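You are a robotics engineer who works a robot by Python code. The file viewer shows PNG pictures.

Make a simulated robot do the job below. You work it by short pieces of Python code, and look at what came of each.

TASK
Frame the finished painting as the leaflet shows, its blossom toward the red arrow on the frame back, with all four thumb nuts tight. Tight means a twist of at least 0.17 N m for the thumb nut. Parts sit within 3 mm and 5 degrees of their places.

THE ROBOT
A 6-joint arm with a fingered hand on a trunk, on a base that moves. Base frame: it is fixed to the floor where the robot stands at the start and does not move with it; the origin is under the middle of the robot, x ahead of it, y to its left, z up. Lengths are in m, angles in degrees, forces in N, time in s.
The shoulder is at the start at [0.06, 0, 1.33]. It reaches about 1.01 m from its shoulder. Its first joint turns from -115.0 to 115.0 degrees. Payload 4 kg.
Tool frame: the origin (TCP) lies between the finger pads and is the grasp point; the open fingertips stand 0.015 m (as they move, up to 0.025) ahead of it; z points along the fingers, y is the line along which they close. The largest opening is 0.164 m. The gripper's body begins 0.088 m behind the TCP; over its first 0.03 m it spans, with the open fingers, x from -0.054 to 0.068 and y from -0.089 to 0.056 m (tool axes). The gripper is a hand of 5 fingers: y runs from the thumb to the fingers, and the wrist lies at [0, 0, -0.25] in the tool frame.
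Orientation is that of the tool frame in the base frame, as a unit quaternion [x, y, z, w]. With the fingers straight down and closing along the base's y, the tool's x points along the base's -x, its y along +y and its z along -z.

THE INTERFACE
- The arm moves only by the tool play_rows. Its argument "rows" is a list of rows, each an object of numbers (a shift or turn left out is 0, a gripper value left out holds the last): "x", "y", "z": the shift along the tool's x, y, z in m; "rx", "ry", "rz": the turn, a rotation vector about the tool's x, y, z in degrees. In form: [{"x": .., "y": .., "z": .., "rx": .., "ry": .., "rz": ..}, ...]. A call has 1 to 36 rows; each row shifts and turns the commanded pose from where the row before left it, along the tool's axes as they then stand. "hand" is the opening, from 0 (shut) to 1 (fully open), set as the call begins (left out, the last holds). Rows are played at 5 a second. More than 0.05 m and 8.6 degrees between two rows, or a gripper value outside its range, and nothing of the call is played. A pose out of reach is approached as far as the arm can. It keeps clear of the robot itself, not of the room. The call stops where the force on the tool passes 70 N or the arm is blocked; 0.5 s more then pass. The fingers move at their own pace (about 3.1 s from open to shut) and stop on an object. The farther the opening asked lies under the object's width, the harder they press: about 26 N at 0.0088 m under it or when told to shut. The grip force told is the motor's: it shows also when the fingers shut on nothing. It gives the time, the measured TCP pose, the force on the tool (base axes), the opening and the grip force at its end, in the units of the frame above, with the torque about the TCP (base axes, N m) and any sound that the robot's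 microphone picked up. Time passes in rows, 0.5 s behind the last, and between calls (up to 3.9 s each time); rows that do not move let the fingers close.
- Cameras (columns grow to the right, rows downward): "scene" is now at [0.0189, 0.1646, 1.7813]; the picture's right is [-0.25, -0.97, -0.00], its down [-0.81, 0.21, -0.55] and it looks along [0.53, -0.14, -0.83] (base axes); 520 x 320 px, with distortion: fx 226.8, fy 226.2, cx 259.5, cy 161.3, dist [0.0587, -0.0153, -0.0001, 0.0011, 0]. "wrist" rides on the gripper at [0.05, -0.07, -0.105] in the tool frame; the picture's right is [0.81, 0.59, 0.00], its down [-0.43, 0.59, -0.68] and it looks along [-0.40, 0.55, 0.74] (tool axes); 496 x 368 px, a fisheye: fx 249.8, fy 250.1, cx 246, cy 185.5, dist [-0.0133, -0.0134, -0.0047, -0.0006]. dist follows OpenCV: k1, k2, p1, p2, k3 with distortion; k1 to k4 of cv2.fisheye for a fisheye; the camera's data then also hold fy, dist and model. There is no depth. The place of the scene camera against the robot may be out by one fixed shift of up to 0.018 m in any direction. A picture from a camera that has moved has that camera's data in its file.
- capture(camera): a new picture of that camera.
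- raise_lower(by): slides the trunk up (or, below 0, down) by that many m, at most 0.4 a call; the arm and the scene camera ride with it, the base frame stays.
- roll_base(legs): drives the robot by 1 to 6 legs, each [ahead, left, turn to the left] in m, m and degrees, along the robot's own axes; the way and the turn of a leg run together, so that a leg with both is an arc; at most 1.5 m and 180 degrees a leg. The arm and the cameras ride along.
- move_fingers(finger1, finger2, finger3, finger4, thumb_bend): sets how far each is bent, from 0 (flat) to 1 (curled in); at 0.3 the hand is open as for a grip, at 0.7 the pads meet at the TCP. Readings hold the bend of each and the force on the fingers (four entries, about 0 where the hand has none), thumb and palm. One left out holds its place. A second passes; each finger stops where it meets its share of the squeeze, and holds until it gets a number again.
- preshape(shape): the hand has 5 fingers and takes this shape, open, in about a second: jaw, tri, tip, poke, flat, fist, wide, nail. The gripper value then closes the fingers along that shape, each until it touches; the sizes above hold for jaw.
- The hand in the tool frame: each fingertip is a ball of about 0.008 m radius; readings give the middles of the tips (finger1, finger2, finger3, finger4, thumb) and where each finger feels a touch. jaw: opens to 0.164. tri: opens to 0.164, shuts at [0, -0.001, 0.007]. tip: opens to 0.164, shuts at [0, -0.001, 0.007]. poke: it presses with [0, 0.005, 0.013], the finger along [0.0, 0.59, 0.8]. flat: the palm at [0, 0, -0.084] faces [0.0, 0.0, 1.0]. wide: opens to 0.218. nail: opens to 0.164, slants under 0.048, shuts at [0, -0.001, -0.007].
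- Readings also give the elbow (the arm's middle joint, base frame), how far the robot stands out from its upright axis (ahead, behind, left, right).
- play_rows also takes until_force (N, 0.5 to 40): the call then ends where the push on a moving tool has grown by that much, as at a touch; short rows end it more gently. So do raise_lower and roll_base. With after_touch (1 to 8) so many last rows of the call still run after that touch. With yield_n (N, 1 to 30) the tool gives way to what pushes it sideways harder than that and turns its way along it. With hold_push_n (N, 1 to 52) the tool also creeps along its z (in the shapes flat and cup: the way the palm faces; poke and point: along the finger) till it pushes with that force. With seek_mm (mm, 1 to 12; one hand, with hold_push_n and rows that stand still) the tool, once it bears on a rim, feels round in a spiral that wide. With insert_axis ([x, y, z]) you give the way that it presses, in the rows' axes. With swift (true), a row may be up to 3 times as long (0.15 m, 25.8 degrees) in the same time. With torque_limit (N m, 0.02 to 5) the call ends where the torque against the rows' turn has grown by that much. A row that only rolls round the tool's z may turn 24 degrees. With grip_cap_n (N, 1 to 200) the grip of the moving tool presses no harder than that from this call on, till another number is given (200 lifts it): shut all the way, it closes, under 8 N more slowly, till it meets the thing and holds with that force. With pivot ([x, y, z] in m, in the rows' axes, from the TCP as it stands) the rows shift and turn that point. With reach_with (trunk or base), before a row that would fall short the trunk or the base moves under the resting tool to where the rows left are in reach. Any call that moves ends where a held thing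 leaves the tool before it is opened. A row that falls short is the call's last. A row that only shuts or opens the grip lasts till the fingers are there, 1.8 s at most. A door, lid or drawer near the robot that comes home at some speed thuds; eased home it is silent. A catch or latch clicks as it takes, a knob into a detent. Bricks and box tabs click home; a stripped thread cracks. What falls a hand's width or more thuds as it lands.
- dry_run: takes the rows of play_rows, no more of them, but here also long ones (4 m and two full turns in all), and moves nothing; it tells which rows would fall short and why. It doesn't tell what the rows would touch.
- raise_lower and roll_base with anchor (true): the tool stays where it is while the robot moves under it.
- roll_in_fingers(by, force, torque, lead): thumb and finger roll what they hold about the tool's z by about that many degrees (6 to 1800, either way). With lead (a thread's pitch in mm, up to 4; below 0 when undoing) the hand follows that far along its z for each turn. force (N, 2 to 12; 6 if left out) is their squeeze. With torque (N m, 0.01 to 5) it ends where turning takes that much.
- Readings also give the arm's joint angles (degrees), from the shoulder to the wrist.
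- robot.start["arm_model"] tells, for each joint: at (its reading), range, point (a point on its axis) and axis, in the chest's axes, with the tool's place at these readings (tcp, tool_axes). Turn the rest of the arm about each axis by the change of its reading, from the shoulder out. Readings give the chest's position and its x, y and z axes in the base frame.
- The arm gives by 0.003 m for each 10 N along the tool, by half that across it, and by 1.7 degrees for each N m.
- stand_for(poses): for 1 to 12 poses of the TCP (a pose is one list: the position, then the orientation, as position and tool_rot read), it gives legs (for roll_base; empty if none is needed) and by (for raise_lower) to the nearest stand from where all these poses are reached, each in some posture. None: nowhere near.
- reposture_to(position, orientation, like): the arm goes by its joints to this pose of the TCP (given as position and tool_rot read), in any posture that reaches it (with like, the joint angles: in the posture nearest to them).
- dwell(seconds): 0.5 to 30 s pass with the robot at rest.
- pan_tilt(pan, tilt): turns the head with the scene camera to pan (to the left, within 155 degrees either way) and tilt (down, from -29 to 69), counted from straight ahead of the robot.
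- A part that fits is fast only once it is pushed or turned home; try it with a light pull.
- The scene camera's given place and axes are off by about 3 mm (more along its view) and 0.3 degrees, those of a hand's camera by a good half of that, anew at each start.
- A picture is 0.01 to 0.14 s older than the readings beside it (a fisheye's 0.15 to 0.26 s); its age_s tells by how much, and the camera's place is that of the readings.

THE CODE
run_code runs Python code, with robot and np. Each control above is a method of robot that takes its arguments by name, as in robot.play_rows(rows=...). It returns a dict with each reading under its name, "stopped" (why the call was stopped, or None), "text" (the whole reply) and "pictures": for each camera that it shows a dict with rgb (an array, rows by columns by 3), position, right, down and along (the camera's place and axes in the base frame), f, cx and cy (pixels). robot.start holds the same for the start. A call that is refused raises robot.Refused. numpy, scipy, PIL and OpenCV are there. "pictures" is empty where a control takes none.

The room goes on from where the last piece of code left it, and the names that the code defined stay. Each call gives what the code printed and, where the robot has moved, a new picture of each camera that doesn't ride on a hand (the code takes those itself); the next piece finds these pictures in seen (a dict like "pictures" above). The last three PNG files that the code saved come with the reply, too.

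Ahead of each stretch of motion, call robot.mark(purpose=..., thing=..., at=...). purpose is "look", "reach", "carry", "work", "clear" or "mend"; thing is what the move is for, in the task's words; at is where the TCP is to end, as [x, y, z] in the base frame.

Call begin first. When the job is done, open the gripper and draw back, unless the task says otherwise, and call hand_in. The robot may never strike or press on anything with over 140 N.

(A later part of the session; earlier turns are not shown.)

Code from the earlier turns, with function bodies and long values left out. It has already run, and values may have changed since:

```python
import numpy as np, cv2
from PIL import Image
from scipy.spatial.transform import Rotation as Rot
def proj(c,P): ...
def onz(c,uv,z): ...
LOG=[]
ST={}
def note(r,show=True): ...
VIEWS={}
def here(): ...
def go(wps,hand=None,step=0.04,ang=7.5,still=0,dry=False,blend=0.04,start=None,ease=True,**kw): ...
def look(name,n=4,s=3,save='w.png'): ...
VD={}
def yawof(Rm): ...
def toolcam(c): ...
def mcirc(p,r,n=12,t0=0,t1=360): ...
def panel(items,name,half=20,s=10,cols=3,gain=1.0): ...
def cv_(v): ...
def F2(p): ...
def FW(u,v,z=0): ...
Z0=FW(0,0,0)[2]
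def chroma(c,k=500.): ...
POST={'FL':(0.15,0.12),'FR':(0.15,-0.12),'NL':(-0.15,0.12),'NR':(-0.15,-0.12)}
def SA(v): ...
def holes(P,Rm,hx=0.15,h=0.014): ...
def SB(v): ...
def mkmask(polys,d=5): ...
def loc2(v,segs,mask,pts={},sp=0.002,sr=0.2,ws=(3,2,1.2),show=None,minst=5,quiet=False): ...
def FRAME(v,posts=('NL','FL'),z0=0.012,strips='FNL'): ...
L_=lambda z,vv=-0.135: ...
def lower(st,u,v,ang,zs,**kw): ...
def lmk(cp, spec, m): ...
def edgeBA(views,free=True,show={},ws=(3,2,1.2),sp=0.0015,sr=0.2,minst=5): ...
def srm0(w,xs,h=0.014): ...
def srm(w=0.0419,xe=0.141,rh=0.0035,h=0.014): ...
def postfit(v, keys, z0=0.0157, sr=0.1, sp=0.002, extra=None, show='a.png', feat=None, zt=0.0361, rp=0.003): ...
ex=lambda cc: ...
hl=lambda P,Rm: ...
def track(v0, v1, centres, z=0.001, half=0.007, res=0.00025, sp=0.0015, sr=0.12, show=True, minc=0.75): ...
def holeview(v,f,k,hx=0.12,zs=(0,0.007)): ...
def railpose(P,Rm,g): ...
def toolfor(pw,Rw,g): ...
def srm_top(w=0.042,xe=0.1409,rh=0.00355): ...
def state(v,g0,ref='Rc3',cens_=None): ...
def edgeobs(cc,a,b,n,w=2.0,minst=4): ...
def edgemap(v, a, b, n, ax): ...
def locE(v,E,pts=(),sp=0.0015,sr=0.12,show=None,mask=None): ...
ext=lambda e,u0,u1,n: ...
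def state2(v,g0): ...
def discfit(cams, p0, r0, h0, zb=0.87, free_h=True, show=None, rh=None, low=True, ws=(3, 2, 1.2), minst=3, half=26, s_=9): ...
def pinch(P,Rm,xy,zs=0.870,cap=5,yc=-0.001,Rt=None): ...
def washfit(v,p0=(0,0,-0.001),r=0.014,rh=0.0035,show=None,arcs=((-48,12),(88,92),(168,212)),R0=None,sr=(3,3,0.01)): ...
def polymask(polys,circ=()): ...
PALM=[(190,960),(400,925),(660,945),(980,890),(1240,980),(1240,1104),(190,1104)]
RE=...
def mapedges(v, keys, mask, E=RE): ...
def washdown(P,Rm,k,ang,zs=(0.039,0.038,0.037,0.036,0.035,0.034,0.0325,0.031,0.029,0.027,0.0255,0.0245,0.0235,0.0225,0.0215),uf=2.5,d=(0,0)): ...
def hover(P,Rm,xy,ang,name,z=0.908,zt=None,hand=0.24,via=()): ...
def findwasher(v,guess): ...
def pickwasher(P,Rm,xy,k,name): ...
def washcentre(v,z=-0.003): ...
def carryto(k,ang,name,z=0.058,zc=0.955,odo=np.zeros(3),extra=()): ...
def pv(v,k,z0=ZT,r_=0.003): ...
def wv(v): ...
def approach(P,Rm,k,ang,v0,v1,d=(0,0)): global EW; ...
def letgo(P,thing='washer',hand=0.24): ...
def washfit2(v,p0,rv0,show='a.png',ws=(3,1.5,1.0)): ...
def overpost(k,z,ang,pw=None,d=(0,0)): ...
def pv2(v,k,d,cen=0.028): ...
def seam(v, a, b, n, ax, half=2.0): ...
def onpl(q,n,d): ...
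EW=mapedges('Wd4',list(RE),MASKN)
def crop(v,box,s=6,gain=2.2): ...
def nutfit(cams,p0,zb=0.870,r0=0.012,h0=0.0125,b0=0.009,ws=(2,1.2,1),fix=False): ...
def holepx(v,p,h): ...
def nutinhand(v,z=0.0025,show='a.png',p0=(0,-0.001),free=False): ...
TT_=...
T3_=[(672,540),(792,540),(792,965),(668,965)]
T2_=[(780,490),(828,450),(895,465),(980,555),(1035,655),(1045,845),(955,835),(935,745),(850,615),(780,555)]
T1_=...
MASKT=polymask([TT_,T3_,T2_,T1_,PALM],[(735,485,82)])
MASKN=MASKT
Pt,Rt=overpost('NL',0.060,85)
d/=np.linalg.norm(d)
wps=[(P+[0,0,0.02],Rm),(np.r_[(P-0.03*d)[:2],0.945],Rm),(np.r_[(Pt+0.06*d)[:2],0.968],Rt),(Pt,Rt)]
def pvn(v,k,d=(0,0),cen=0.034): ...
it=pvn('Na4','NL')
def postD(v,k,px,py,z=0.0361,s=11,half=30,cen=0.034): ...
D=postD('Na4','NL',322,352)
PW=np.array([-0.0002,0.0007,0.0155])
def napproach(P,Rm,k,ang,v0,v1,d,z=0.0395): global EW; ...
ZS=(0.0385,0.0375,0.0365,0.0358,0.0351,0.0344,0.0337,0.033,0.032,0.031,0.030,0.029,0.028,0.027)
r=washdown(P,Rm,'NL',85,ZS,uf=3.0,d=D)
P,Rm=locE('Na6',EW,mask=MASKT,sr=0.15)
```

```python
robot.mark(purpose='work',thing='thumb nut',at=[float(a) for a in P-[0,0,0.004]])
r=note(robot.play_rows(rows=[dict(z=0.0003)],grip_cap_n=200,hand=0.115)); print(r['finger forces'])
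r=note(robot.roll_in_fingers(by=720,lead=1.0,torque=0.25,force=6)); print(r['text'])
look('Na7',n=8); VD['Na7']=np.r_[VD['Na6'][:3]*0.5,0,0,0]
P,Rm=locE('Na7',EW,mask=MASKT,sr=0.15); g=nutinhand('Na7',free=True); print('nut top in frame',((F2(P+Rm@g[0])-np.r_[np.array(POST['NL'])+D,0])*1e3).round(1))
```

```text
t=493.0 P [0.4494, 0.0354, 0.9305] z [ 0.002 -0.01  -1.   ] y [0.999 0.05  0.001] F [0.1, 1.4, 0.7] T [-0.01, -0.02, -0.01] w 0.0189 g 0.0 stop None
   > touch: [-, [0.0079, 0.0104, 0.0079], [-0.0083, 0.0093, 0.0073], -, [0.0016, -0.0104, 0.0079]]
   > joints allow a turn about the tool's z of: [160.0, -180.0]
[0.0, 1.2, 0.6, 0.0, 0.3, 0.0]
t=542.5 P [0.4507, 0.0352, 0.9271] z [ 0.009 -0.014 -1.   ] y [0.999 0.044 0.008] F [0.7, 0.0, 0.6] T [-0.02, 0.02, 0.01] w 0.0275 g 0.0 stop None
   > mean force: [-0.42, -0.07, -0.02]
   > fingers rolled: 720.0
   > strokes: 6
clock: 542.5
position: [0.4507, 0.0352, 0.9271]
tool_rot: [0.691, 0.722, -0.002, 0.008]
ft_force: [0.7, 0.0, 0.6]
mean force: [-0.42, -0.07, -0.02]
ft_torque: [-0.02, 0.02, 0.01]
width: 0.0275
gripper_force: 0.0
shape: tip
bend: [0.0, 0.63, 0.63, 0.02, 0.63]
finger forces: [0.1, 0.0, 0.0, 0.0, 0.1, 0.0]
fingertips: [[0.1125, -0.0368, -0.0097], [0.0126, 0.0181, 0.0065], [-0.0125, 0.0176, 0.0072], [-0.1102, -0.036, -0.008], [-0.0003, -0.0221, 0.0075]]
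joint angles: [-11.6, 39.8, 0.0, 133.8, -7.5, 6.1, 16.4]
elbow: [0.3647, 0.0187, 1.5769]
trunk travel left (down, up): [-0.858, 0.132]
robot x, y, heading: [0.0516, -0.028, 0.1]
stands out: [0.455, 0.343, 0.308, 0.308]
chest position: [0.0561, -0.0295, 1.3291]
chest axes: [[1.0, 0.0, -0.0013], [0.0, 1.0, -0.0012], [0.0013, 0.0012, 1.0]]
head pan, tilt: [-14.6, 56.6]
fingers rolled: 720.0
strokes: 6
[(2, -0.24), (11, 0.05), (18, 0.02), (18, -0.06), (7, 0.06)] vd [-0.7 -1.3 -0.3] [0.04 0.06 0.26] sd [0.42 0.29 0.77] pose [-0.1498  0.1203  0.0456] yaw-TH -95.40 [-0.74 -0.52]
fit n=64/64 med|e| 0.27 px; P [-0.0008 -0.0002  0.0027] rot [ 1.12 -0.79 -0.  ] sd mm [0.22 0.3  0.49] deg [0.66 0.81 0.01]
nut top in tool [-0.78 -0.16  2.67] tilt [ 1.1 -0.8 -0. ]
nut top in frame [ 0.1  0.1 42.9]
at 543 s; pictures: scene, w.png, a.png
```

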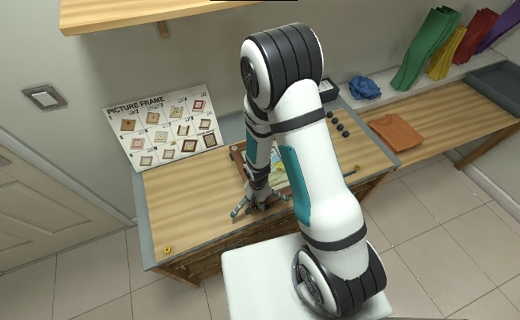

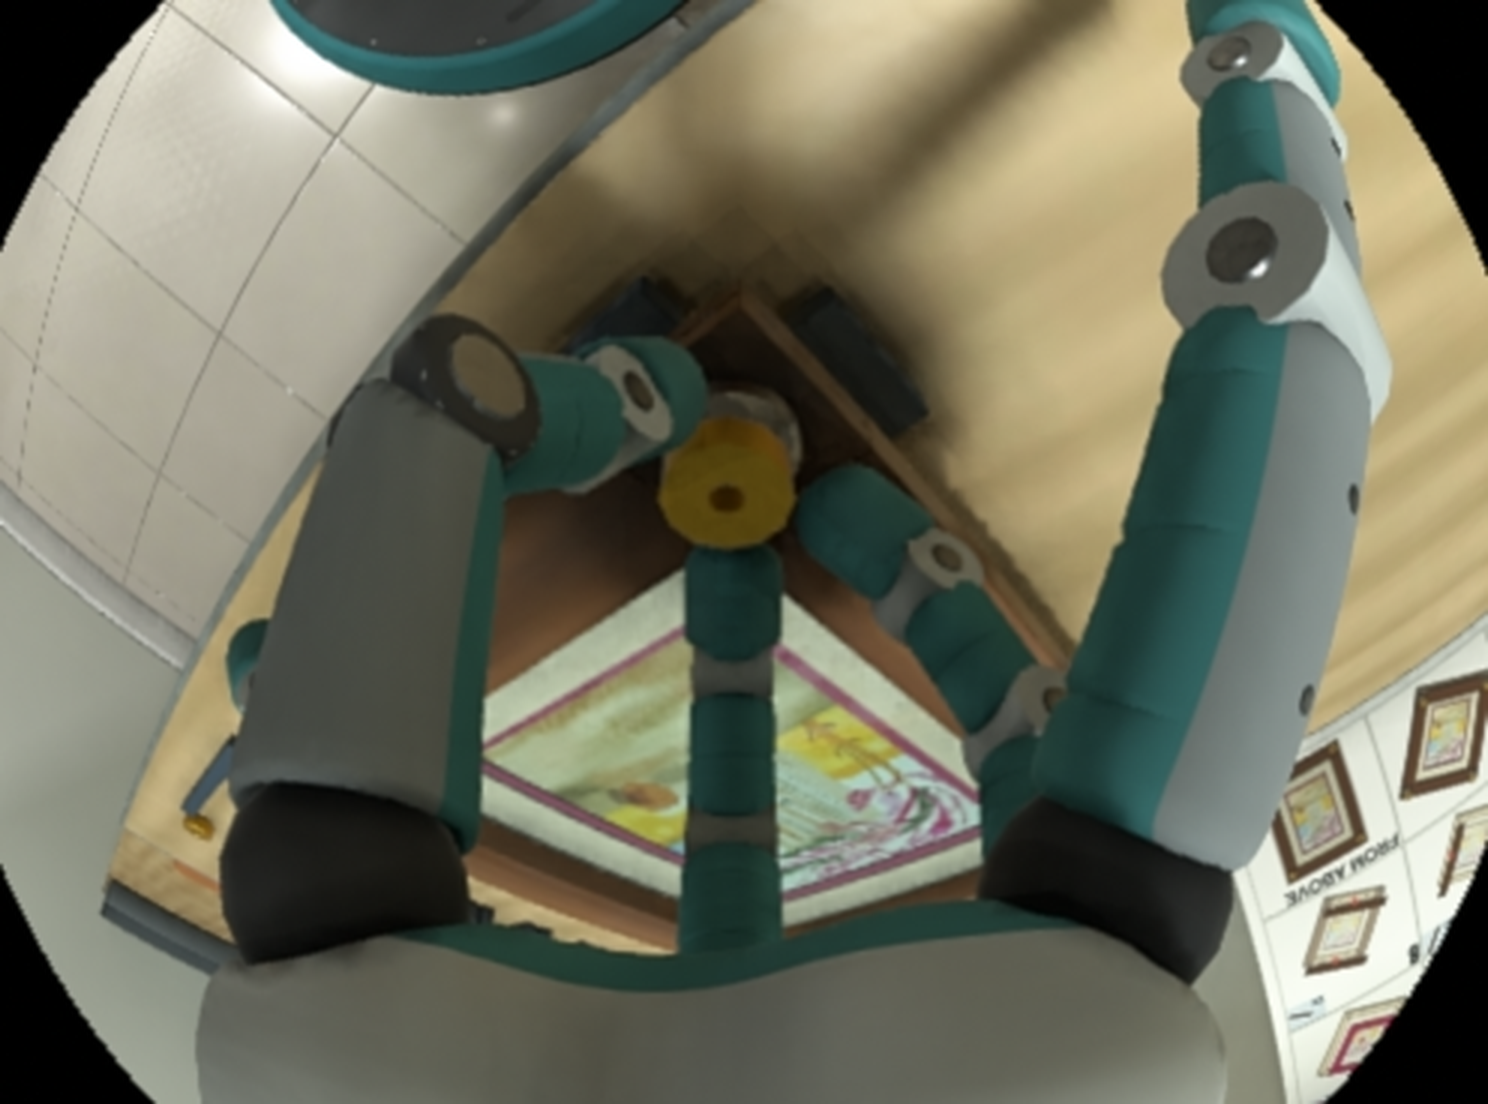

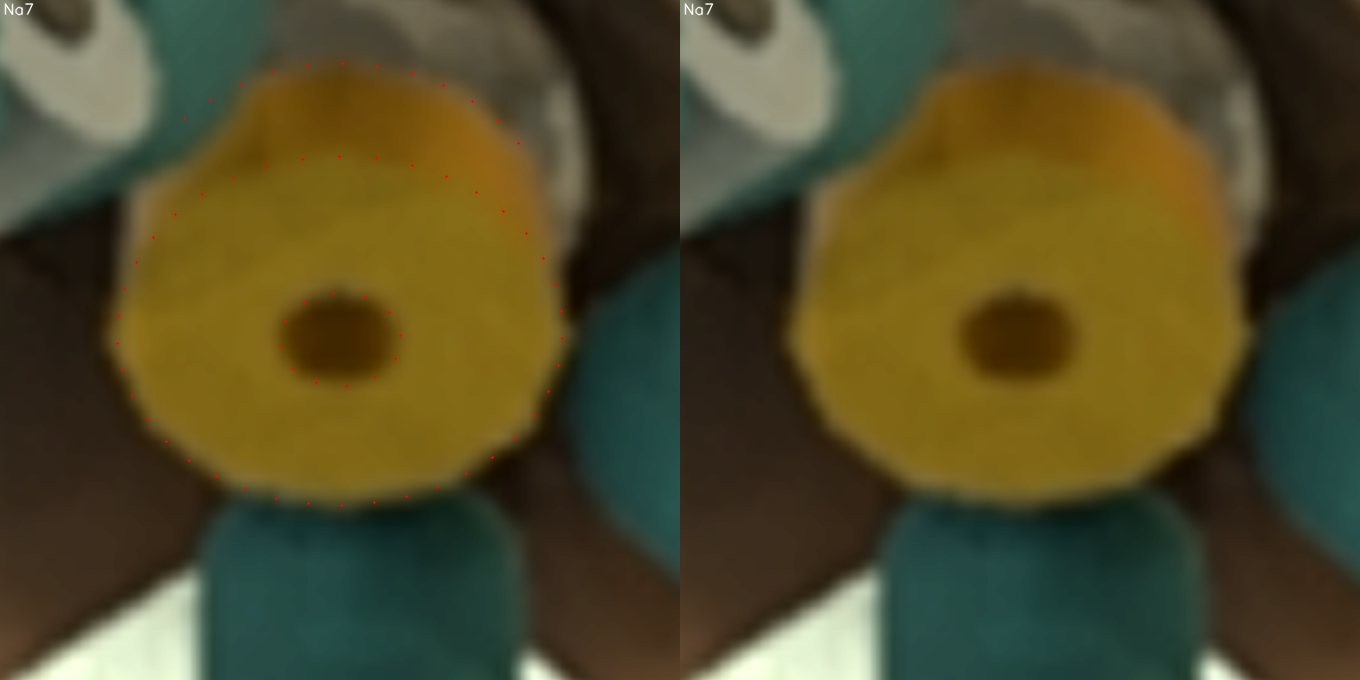

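```python
r=note(robot.roll_in_fingers(by=1440,lead=1.0,torque=0.25,force=6)); print(r['text'])
look('Na8',n=8); VD['Na8']=np.r_[VD['Na7'][:3],0,0,0]
P,Rm=locE('Na8',EW,mask=MASKT,sr=0.15); g=nutinhand('Na8',free=True); print('nut top in frame',((F2(P+Rm@g[0])-np.r_[np.array(POST['NL'])+D,0])*1e3).round(1))
```

```text
t=618.6 P [0.4512, 0.0347, 0.925] z [ 0.003 -0.023 -1.   ] y [ 1.    -0.008  0.003] F [-0.6, -0.7, 0.5] T [0.0, 0.02, -0.01] w 0.0291 g 0.0 stop it turns too hard, or the strokes slip, at about 0.20 N m
   > mean force: [0.1, 0.1, -0.11]
   > fingers rolled: 695.0
   > strokes: 9
   > stopped: it turns too hard, or the strokes slip, at about 0.20 N m
clock: 618.6
position: [0.4512, 0.0347, 0.925]
tool_rot: [0.71, 0.704, -0.007, 0.009]
ft_force: [-0.6, -0.7, 0.5]
mean force: [0.1, 0.1, -0.11]
ft_torque: [0.0, 0.02, -0.01]
width: 0.0291
gripper_force: 0.0
shape: tip
bend: [0.04, 0.63, 0.63, 0.0, 0.63]
finger forces: [0.1, 0.0, 0.0, 0.0, 0.1, 0.0]
fingertips: [[0.1111, -0.036, -0.0083], [0.0147, 0.0184, 0.0053], [-0.0124, 0.0188, 0.0076], [-0.1124, -0.0378, -0.0099], [-0.0003, -0.0221, 0.0075]]
joint angles: [-11.8, 40.2, 0.0, 133.5, -11.8, 6.3, 23.9]
elbow: [0.3643, 0.0212, 1.5753]
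trunk travel left (down, up): [-0.858, 0.132]
robot x, y, heading: [0.0516, -0.028, 0.1]
stands out: [0.455, 0.343, 0.308, 0.308]
chest position: [0.0561, -0.0295, 1.3291]
chest axes: [[1.0, 0.0, -0.0013], [0.0, 1.0, -0.0012], [0.0013, 0.0012, 1.0]]
head pan, tilt: [-14.6, 56.6]
fingers rolled: 695.0
strokes: 9
stopped: it turns too hard, or the strokes slip, at about 0.20 N m
[(2, -0.3), (12, 0.06), (19, -0.01), (16, 0.03), (14, 0.1)] vd [-0.6 -0.3  1. ] [ 0.02 -0.02  0.47] sd [0.41 0.27 0.78] pose [-0.1502  0.1189  0.043 ] yaw-TH -98.34 [-1.25 -0.46]
fit n=64/64 med|e| 0.21 px; P [0.0006 0.0001 0.0022] rot [ 0.21  0.66 -0.  ] sd mm [0.19 0.27 0.43] deg [0.63 0.68 0.01]
nut top in tool [0.56 0.11 2.19] tilt [ 0.2  0.7 -0. ]
nut top in frame [ 0.1 -0.  40.8]
at 619 s; pictures: scene, w.png, a.png
```

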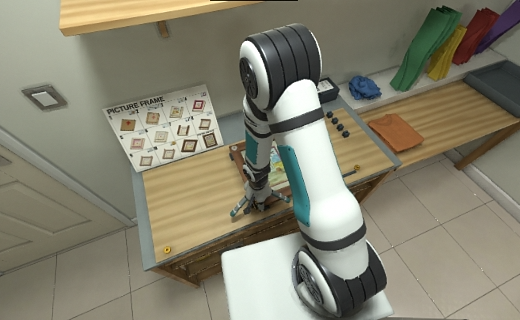

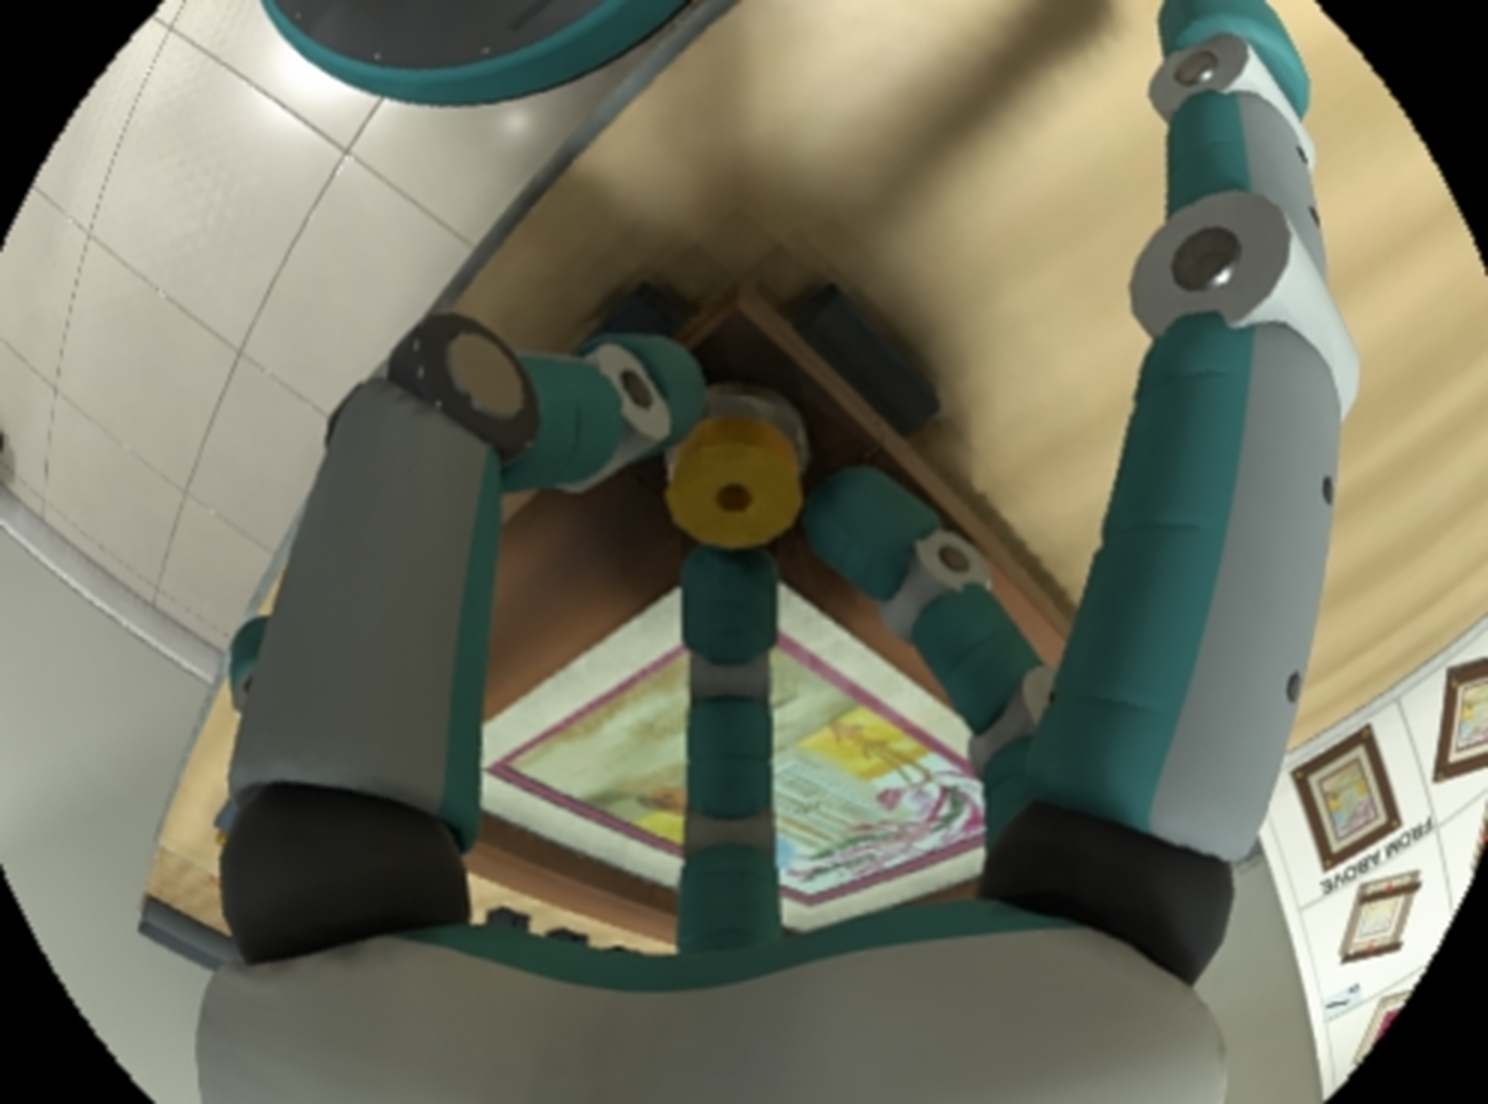

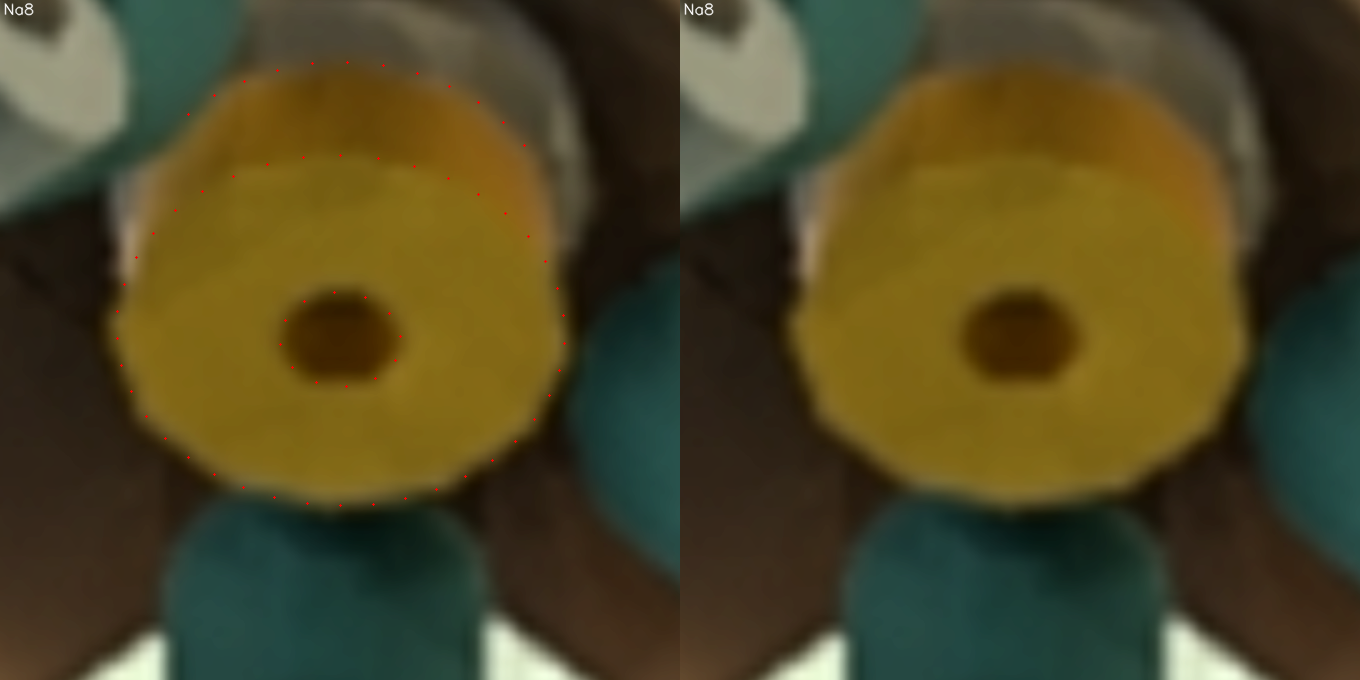

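```python
r=note(robot.play_rows(rows=[dict(x=0.0)]*3,hand=0.0)); print(r['finger forces'],r['bend'],r['fingertips'])
look('Na9',n=4,save='b.png'); T0=np.array(r['ft_torque']); y0=yawof(Rot.from_quat(r['tool_rot']).as_matrix())
r=note(robot.play_rows(rows=[dict(rz=1.5)]*20,torque_limit=0.27)); print(r['finger forces'],r['fingertips'],'turned',y0-yawof(Rot.from_quat(r['tool_rot']).as_matrix()))
look('Na10',n=4); VD['Na10']=VD['Na9']=np.r_[VD['Na8'][:3],0,0,0]
panel([(v,toolcam(VIEWS[v]),np.array([0,0,0.0025]),[]) for v in ('Na8','Na9','Na10')],'a.png',half=30,s=8,cols=3,gain=1.8)
```

```text
t=620.3 P [0.4501, 0.0345, 0.9254] z [ 0.003 -0.023 -1.   ] y [ 1.    -0.008  0.003] F [-2.1, 0.1, -0.3] T [0.02, 0.03, 0.0] w 0.0201 g 26.0 stop None
   > mean force: [-0.4, -0.2, 0.14]
   > touch: [-, [0.0072, 0.0109, 0.0059], [-0.0077, 0.0095, 0.0062], -, [0.0, -0.0112, 0.006]]
   > joints allow a turn about the tool's z of: [150.0, -200.0]
[0.1, 13.6, 13.9, 0.1, 23.2, 0.0] [0.21, 0.66, 0.66, 0.16, 0.65] [[0.0964, -0.0309, 0.0004], [0.0098, 0.0145, 0.0064], [-0.0103, 0.0132, 0.006], [-0.0998, -0.0327, -0.0009], [0.0, -0.0165, 0.0062]]
t=627.2 P [0.4505, 0.035, 0.9252] z [ 0.01  -0.022 -1.   ] y [ 0.864 -0.504  0.02 ] F [-1.6, 3.4, -0.3] T [0.04, 0.05, 0.23] w 0.0201 g 25.8 stop None
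   > touch: [-, [0.0069, 0.0114, 0.0064], [-0.006, 0.0099, 0.0061], -, [0.0017, -0.0102, 0.0058]]
   > joints allow a turn about the tool's z of: [120.0, -230.0]
[0.1, 17.1, 13.8, 0.0, 23.9, 0.0] [[0.0886, -0.0292, 0.0054], [0.0107, 0.0141, 0.0059], [-0.0103, 0.0132, 0.006], [-0.0998, -0.0327, -0.0009], [0.0, -0.0165, 0.0062]] turned 29.773993308854955
at 627 s; pictures: scene, b.png, w.png, a.png
```

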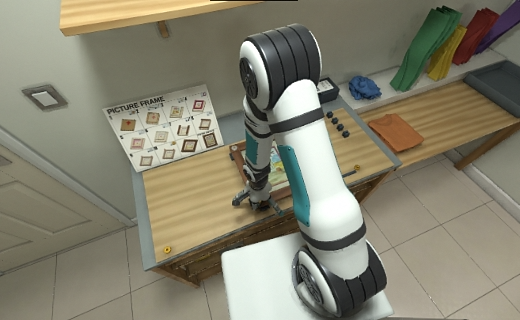

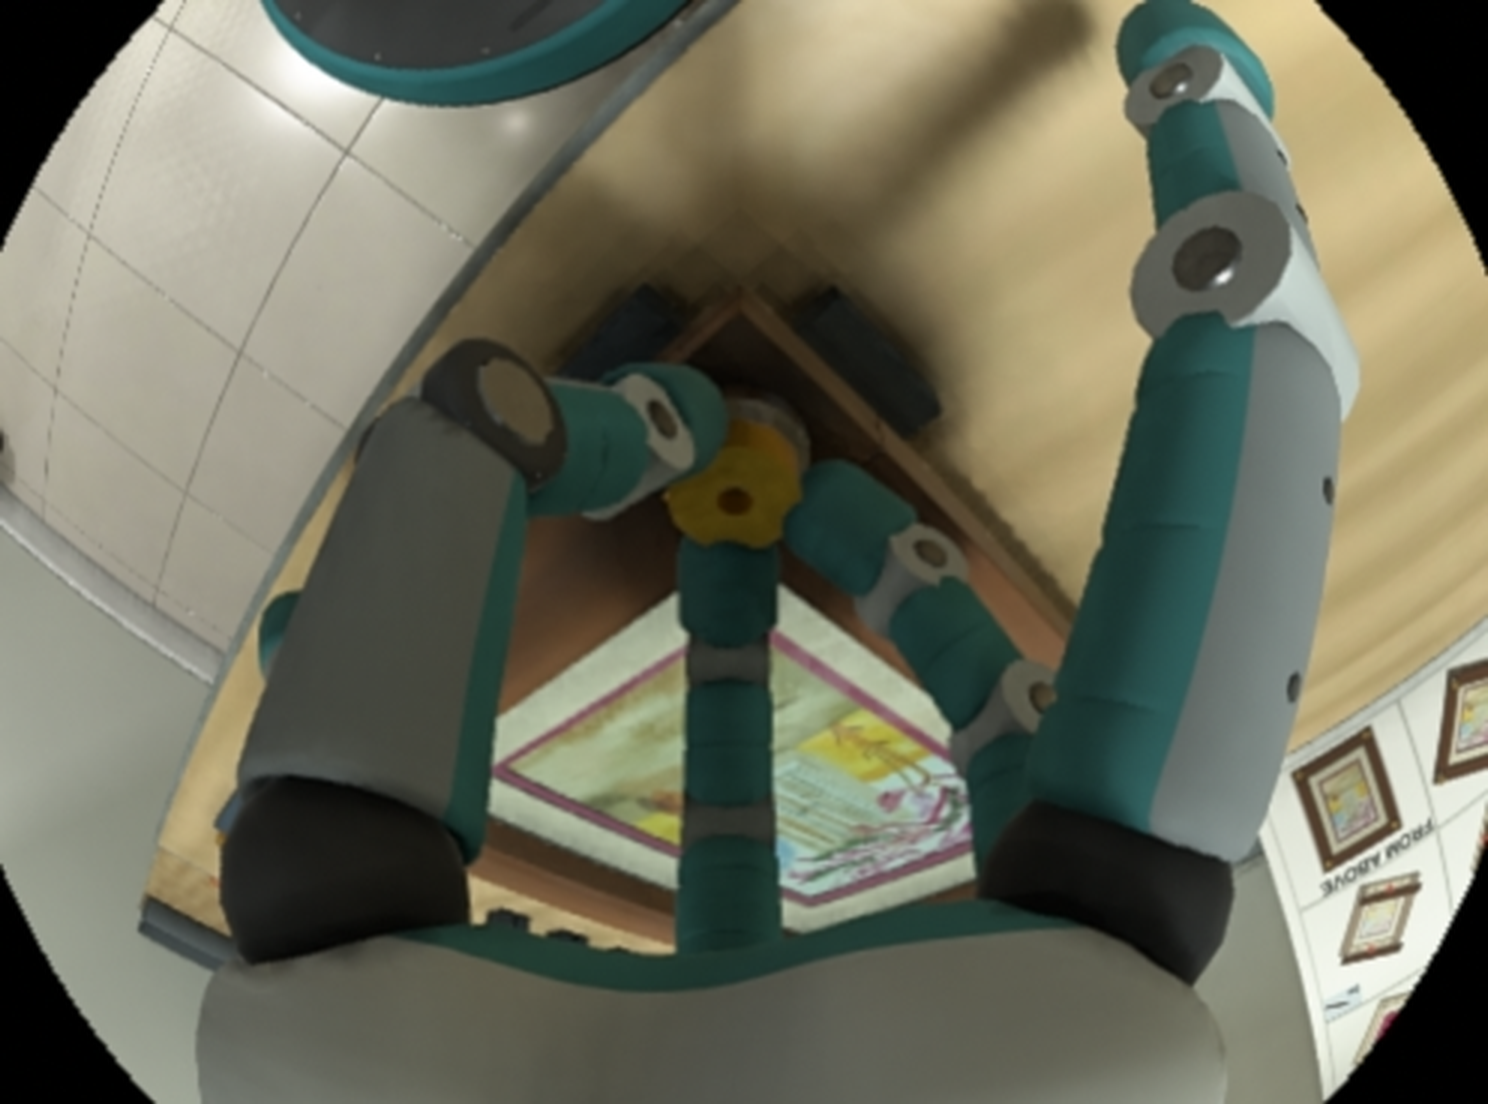

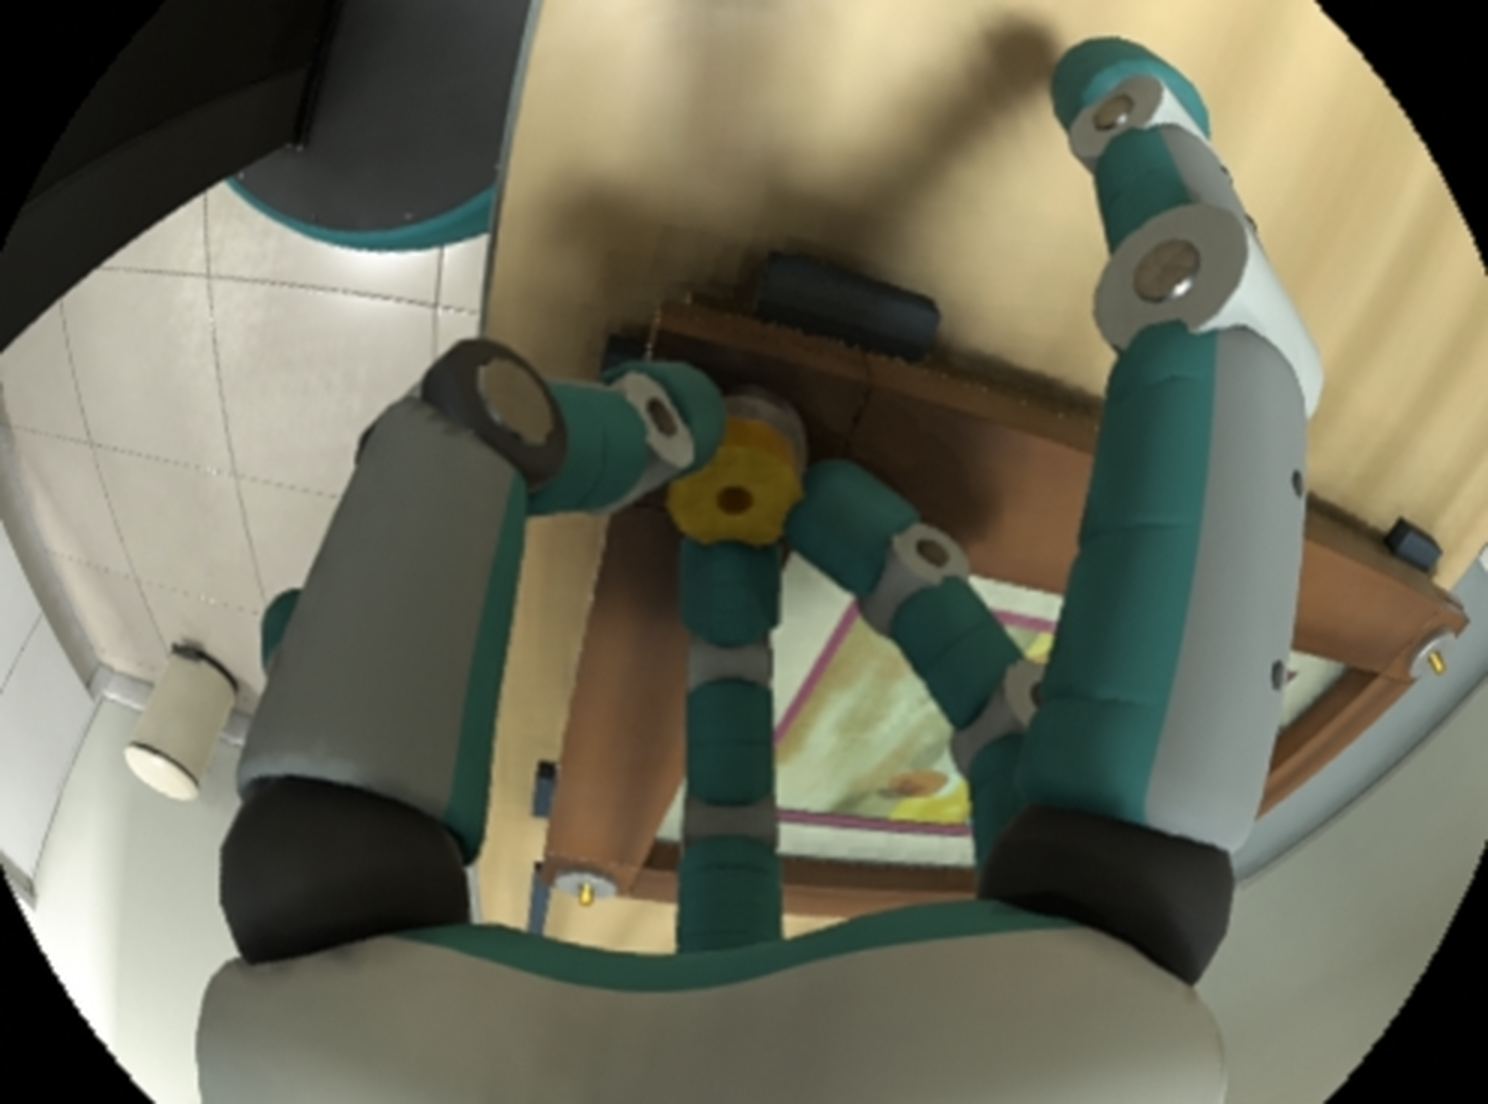

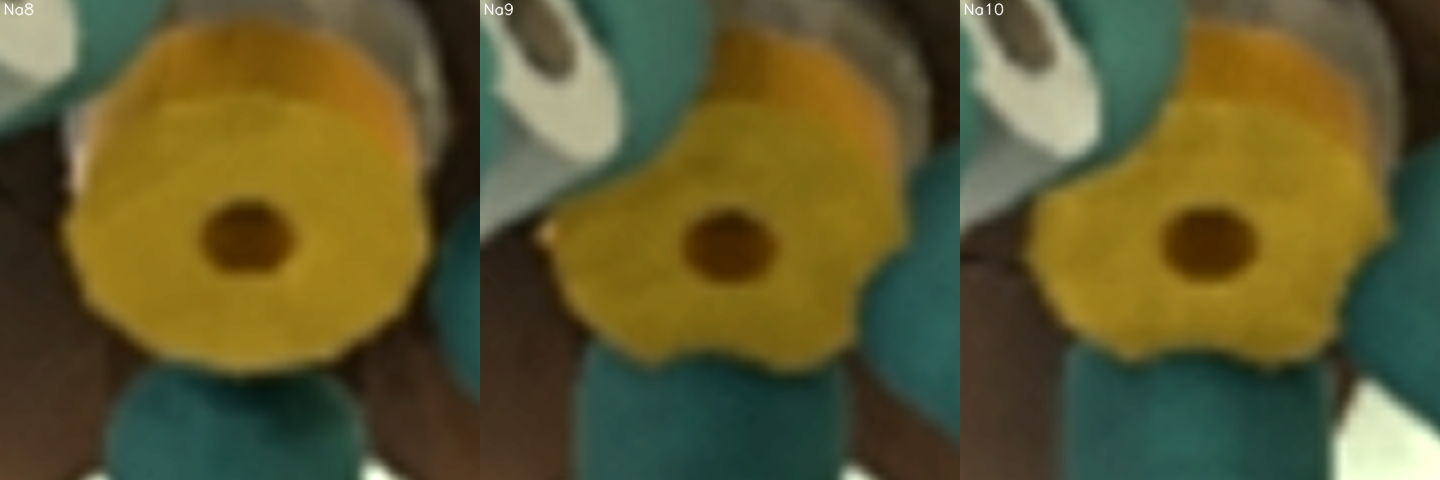

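```python
def tq(n=4):
    T=[note(robot.dwell(seconds=0.5),False)['ft_torque'] for i in range(n)]; print('torque z',[t[2] for t in T],'mean %.3f'%np.mean([t[2] for t in T]),ST['ft_force'],ST['finger forces']); return np.mean([t[2] for t in T])
tq()
print('free-state z torque: mean %.3f sd %.3f'%(lambda a:(np.mean(a),np.std(a)))([l['ft_torque'][2] for l in LOG[-45:-8]]))
```

```text
torque z [0.23, 0.25, 0.19, 0.2] mean 0.217 [-0.6, 3.9, -0.4] [0.0, 17.3, 14.2, 0.2, 23.9, 0.0]
free-state z torque: mean 0.004 sd 0.022
at 629 s; pictures: scene
```

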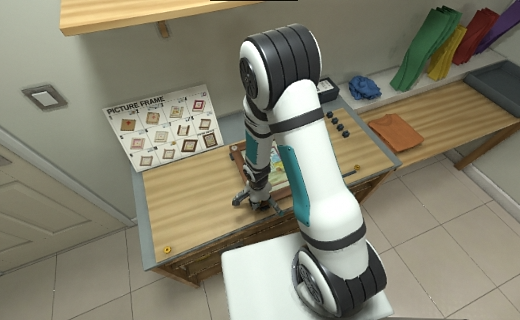

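```python
y0=yawof(Rot.from_quat(ST['tool_rot']).as_matrix())
r=note(robot.play_rows(rows=[dict(rz=1.5)]*10,torque_limit=0.07)); print(r['finger forces'],r['fingertips'],'turned',y0-yawof(Rot.from_quat(r['tool_rot']).as_matrix()))
tq(3)
look('Na11',n=6); VD['Na11']=np.r_[VD['Na8'][:3],0,0,0]
def unwrapnut(v,cen,s=16,half=0.018):
    tc=toolcam(VIEWS[v]); a=np.arange(-half,half,1e-3/s); A,B=np.meshgrid(a,a); X=np.stack([cen[0]+A,cen[1]+B,0*A+cen[2]],-1).reshape(-1,3)
    uv=proj(tc,X).reshape(len(a),len(a),2).astype(np.float32); return np.clip(cv2.remap(VIEWS[v]['rgb'],uv[...,0],uv[...,1],cv2.INTER_CUBIC)*1.8,0,255).astype(np.uint8)
Image.fromarray(np.vstack([np.hstack([unwrapnut(v,(0,0,0.0022)) for v in vs]) for vs in (('Na8','Na9'),('Na10','Na11'))])).save('a.png')
```

```text
t=631.6 P [0.4498, 0.0321, 0.9254] z [ 0.002 -0.021 -1.   ] y [ 0.705 -0.709  0.016] F [-2.5, -5.7, 0.5] T [0.0, 0.07, 0.22] w 0.0199 g 26.3 stop None
   > touch: [-, [0.0041, 0.0113, 0.0042], [-0.0044, 0.0073, 0.0047], -, [0.0009, -0.0109, 0.0068]]
   > joints allow a turn about the tool's z of: [110.0, -240.0]
[0.1, 16.9, 12.1, 0.1, 28.5, 0.1] [[0.0886, -0.0292, 0.0054], [0.0055, 0.0158, 0.0045], [-0.0081, 0.0122, 0.0053], [-0.0998, -0.0327, -0.0009], [-0.0008, -0.0173, 0.0064]] turned 14.927593314364216
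torque z [0.02, -0.04, -0.11] mean -0.043 [-10.1, -1.2, 3.7] [0.0, 25.2, 13.0, 0.0, 21.9, 0.1]
at 633 s; pictures: scene, w.png, a.png
```

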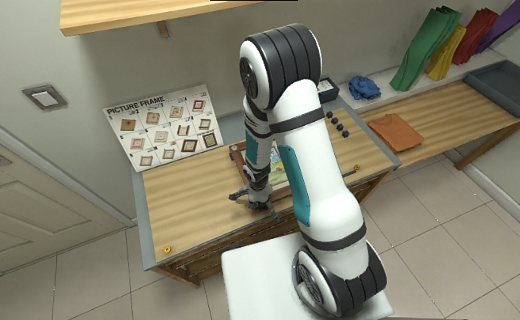

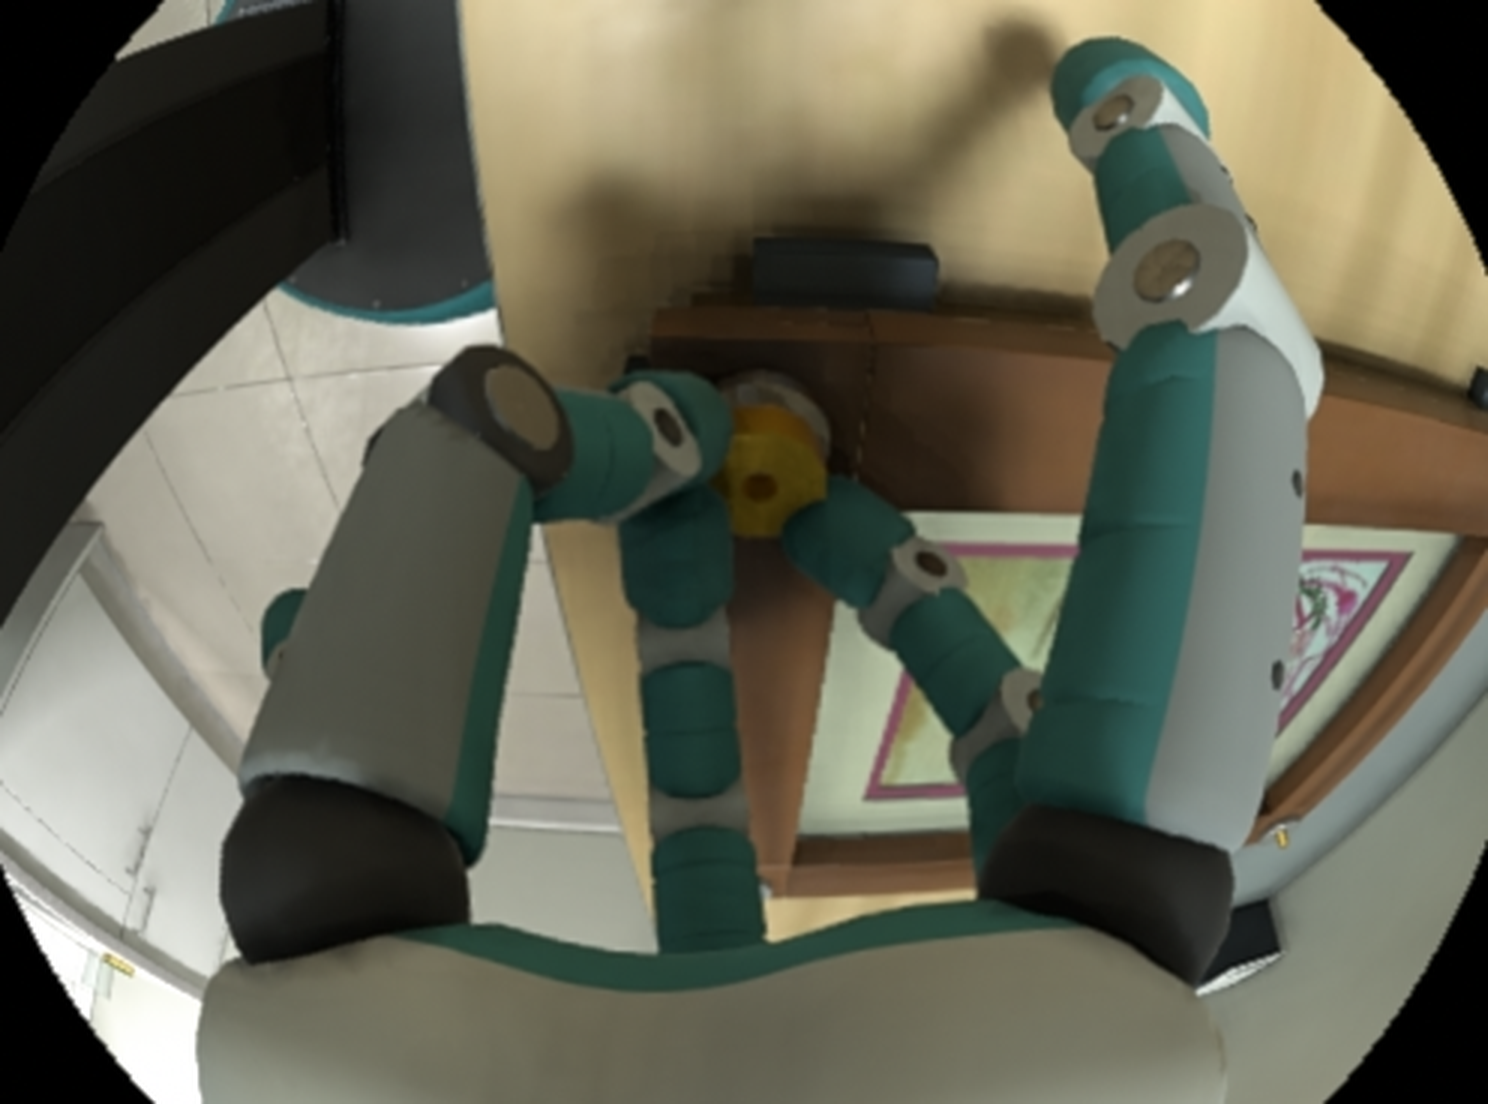

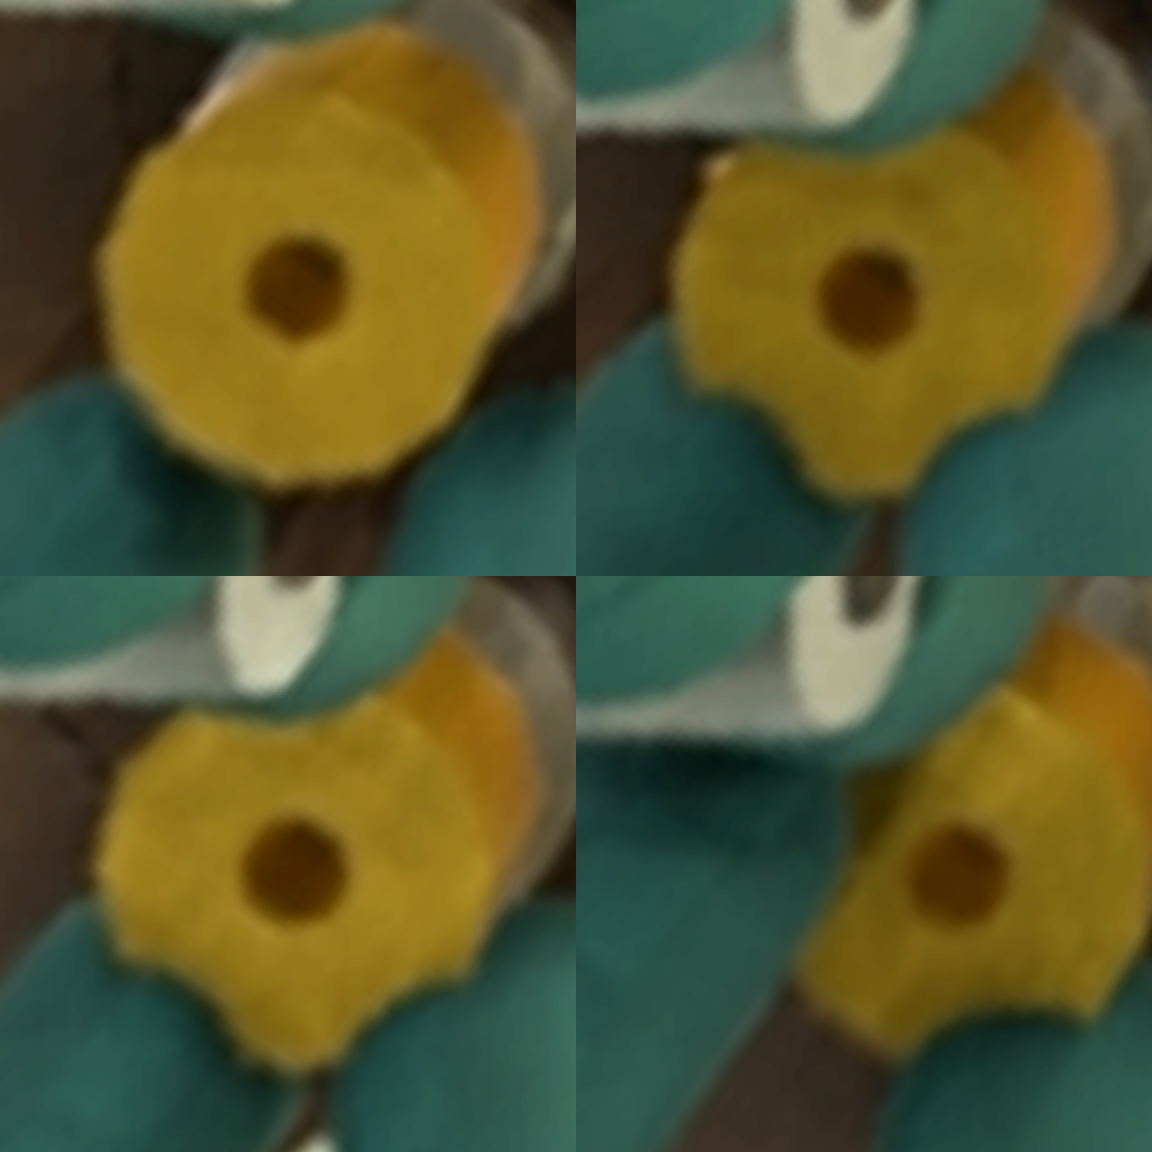

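```python
print(ST['position'],ST['fingertips'])
robot.mark(purpose='clear',thing='thumb nut',at=[float(a) for a in ST['position']])
r=note(robot.play_rows(rows=[dict(x=0.0)]*3,hand=0.22)); print(r['finger forces'],r['fingertips'])
look('Na12',n=8); VD['Na12']=np.r_[VD['Na8'][:3],0,0,0]
TO_=[(210,780),(225,730),(345,390),(365,330),(420,290),(490,310),(520,340),(570,320),(650,312),(700,360),(690,420),(620,470),(500,500),(485,860),(475,935),(225,975),(205,850)]
T2o=[(805,490),(850,465),(920,480),(1010,560),(1070,655),(1060,845),(975,835),(955,745),(870,620),(805,555)]
T1o=[(1130,0),(1360,0),(1360,250),(1400,370),(1300,830),(1245,870),(1245,995),(965,925),(970,820),(1020,760),(1110,380),(1090,300),(1130,200)]
MASKTO=polymask([TO_,T3_,T2o,T1o,PALM],[(735,485,82)])
P,Rm=locE('Na12',list(RE.values()),mask=MASKTO,sr=0.15,sp=0.003,show='b.png'); g=nutinhand('Na12',free=True,p0=(0.002,0)); print('nut top in frame',((F2(P+Rm@g[0])-np.r_[np.array(POST['NL'])+D,0])*1e3).round(1))
```

```text
[0.4458, 0.0339, 0.9259] [[0.0886, -0.0292, 0.0054], [0.0095, 0.0176, 0.0056], [-0.0085, -0.0053, -0.0021], [-0.0998, -0.0327, -0.0009], [-0.0001, -0.013, 0.005]]
t=635.6 P [0.4457, 0.033, 0.925] z [-0.001 -0.024 -1.   ] y [ 0.697 -0.717  0.017] F [-1.0, 0.1, 0.2] T [0.0, 0.0, -0.01] w 0.0365 g 0.1 stop None
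   > mean force: [-2.95, -1.47, 4.62]
   > joints allow a turn about the tool's z of: [110.0, -250.0]
[0.0, 0.0, 0.0, 0.1, 0.0, 0.1] [[0.1107, -0.0363, -0.0096], [0.0162, 0.021, 0.0075], [-0.0155, 0.0204, 0.0071], [-0.1114, -0.0357, -0.0104], [-0.001, -0.0258, 0.0058]]
[(10, -0.25), (26, 0.14), (29, 0.07), (24, -0.14), (14, -0.05), (13, -0.15), (23, -0.16), (18, 0.41)] vd [-1.3 -0.3  0.5] [0.07 0.14 0.2 ] sd [0.22 0.19 0.52] pose [-0.1542  0.1178  0.0446] yaw-TH -143.99 [-1.43  0.21]
fit n=64/64 med|e| 0.20 px; P [0.0051 0.0007 0.0026] rot [0.48 1.25 0.  ] sd mm [0.17 0.24 0.41] deg [0.68 0.65 0.01]
nut top in tool [5.08 0.66 2.56] tilt [0.5 1.3 0. ]
nut top in frame [ 0.4  0.8 41.9]
at 636 s; pictures: scene, w.png, b.png, a.png
```

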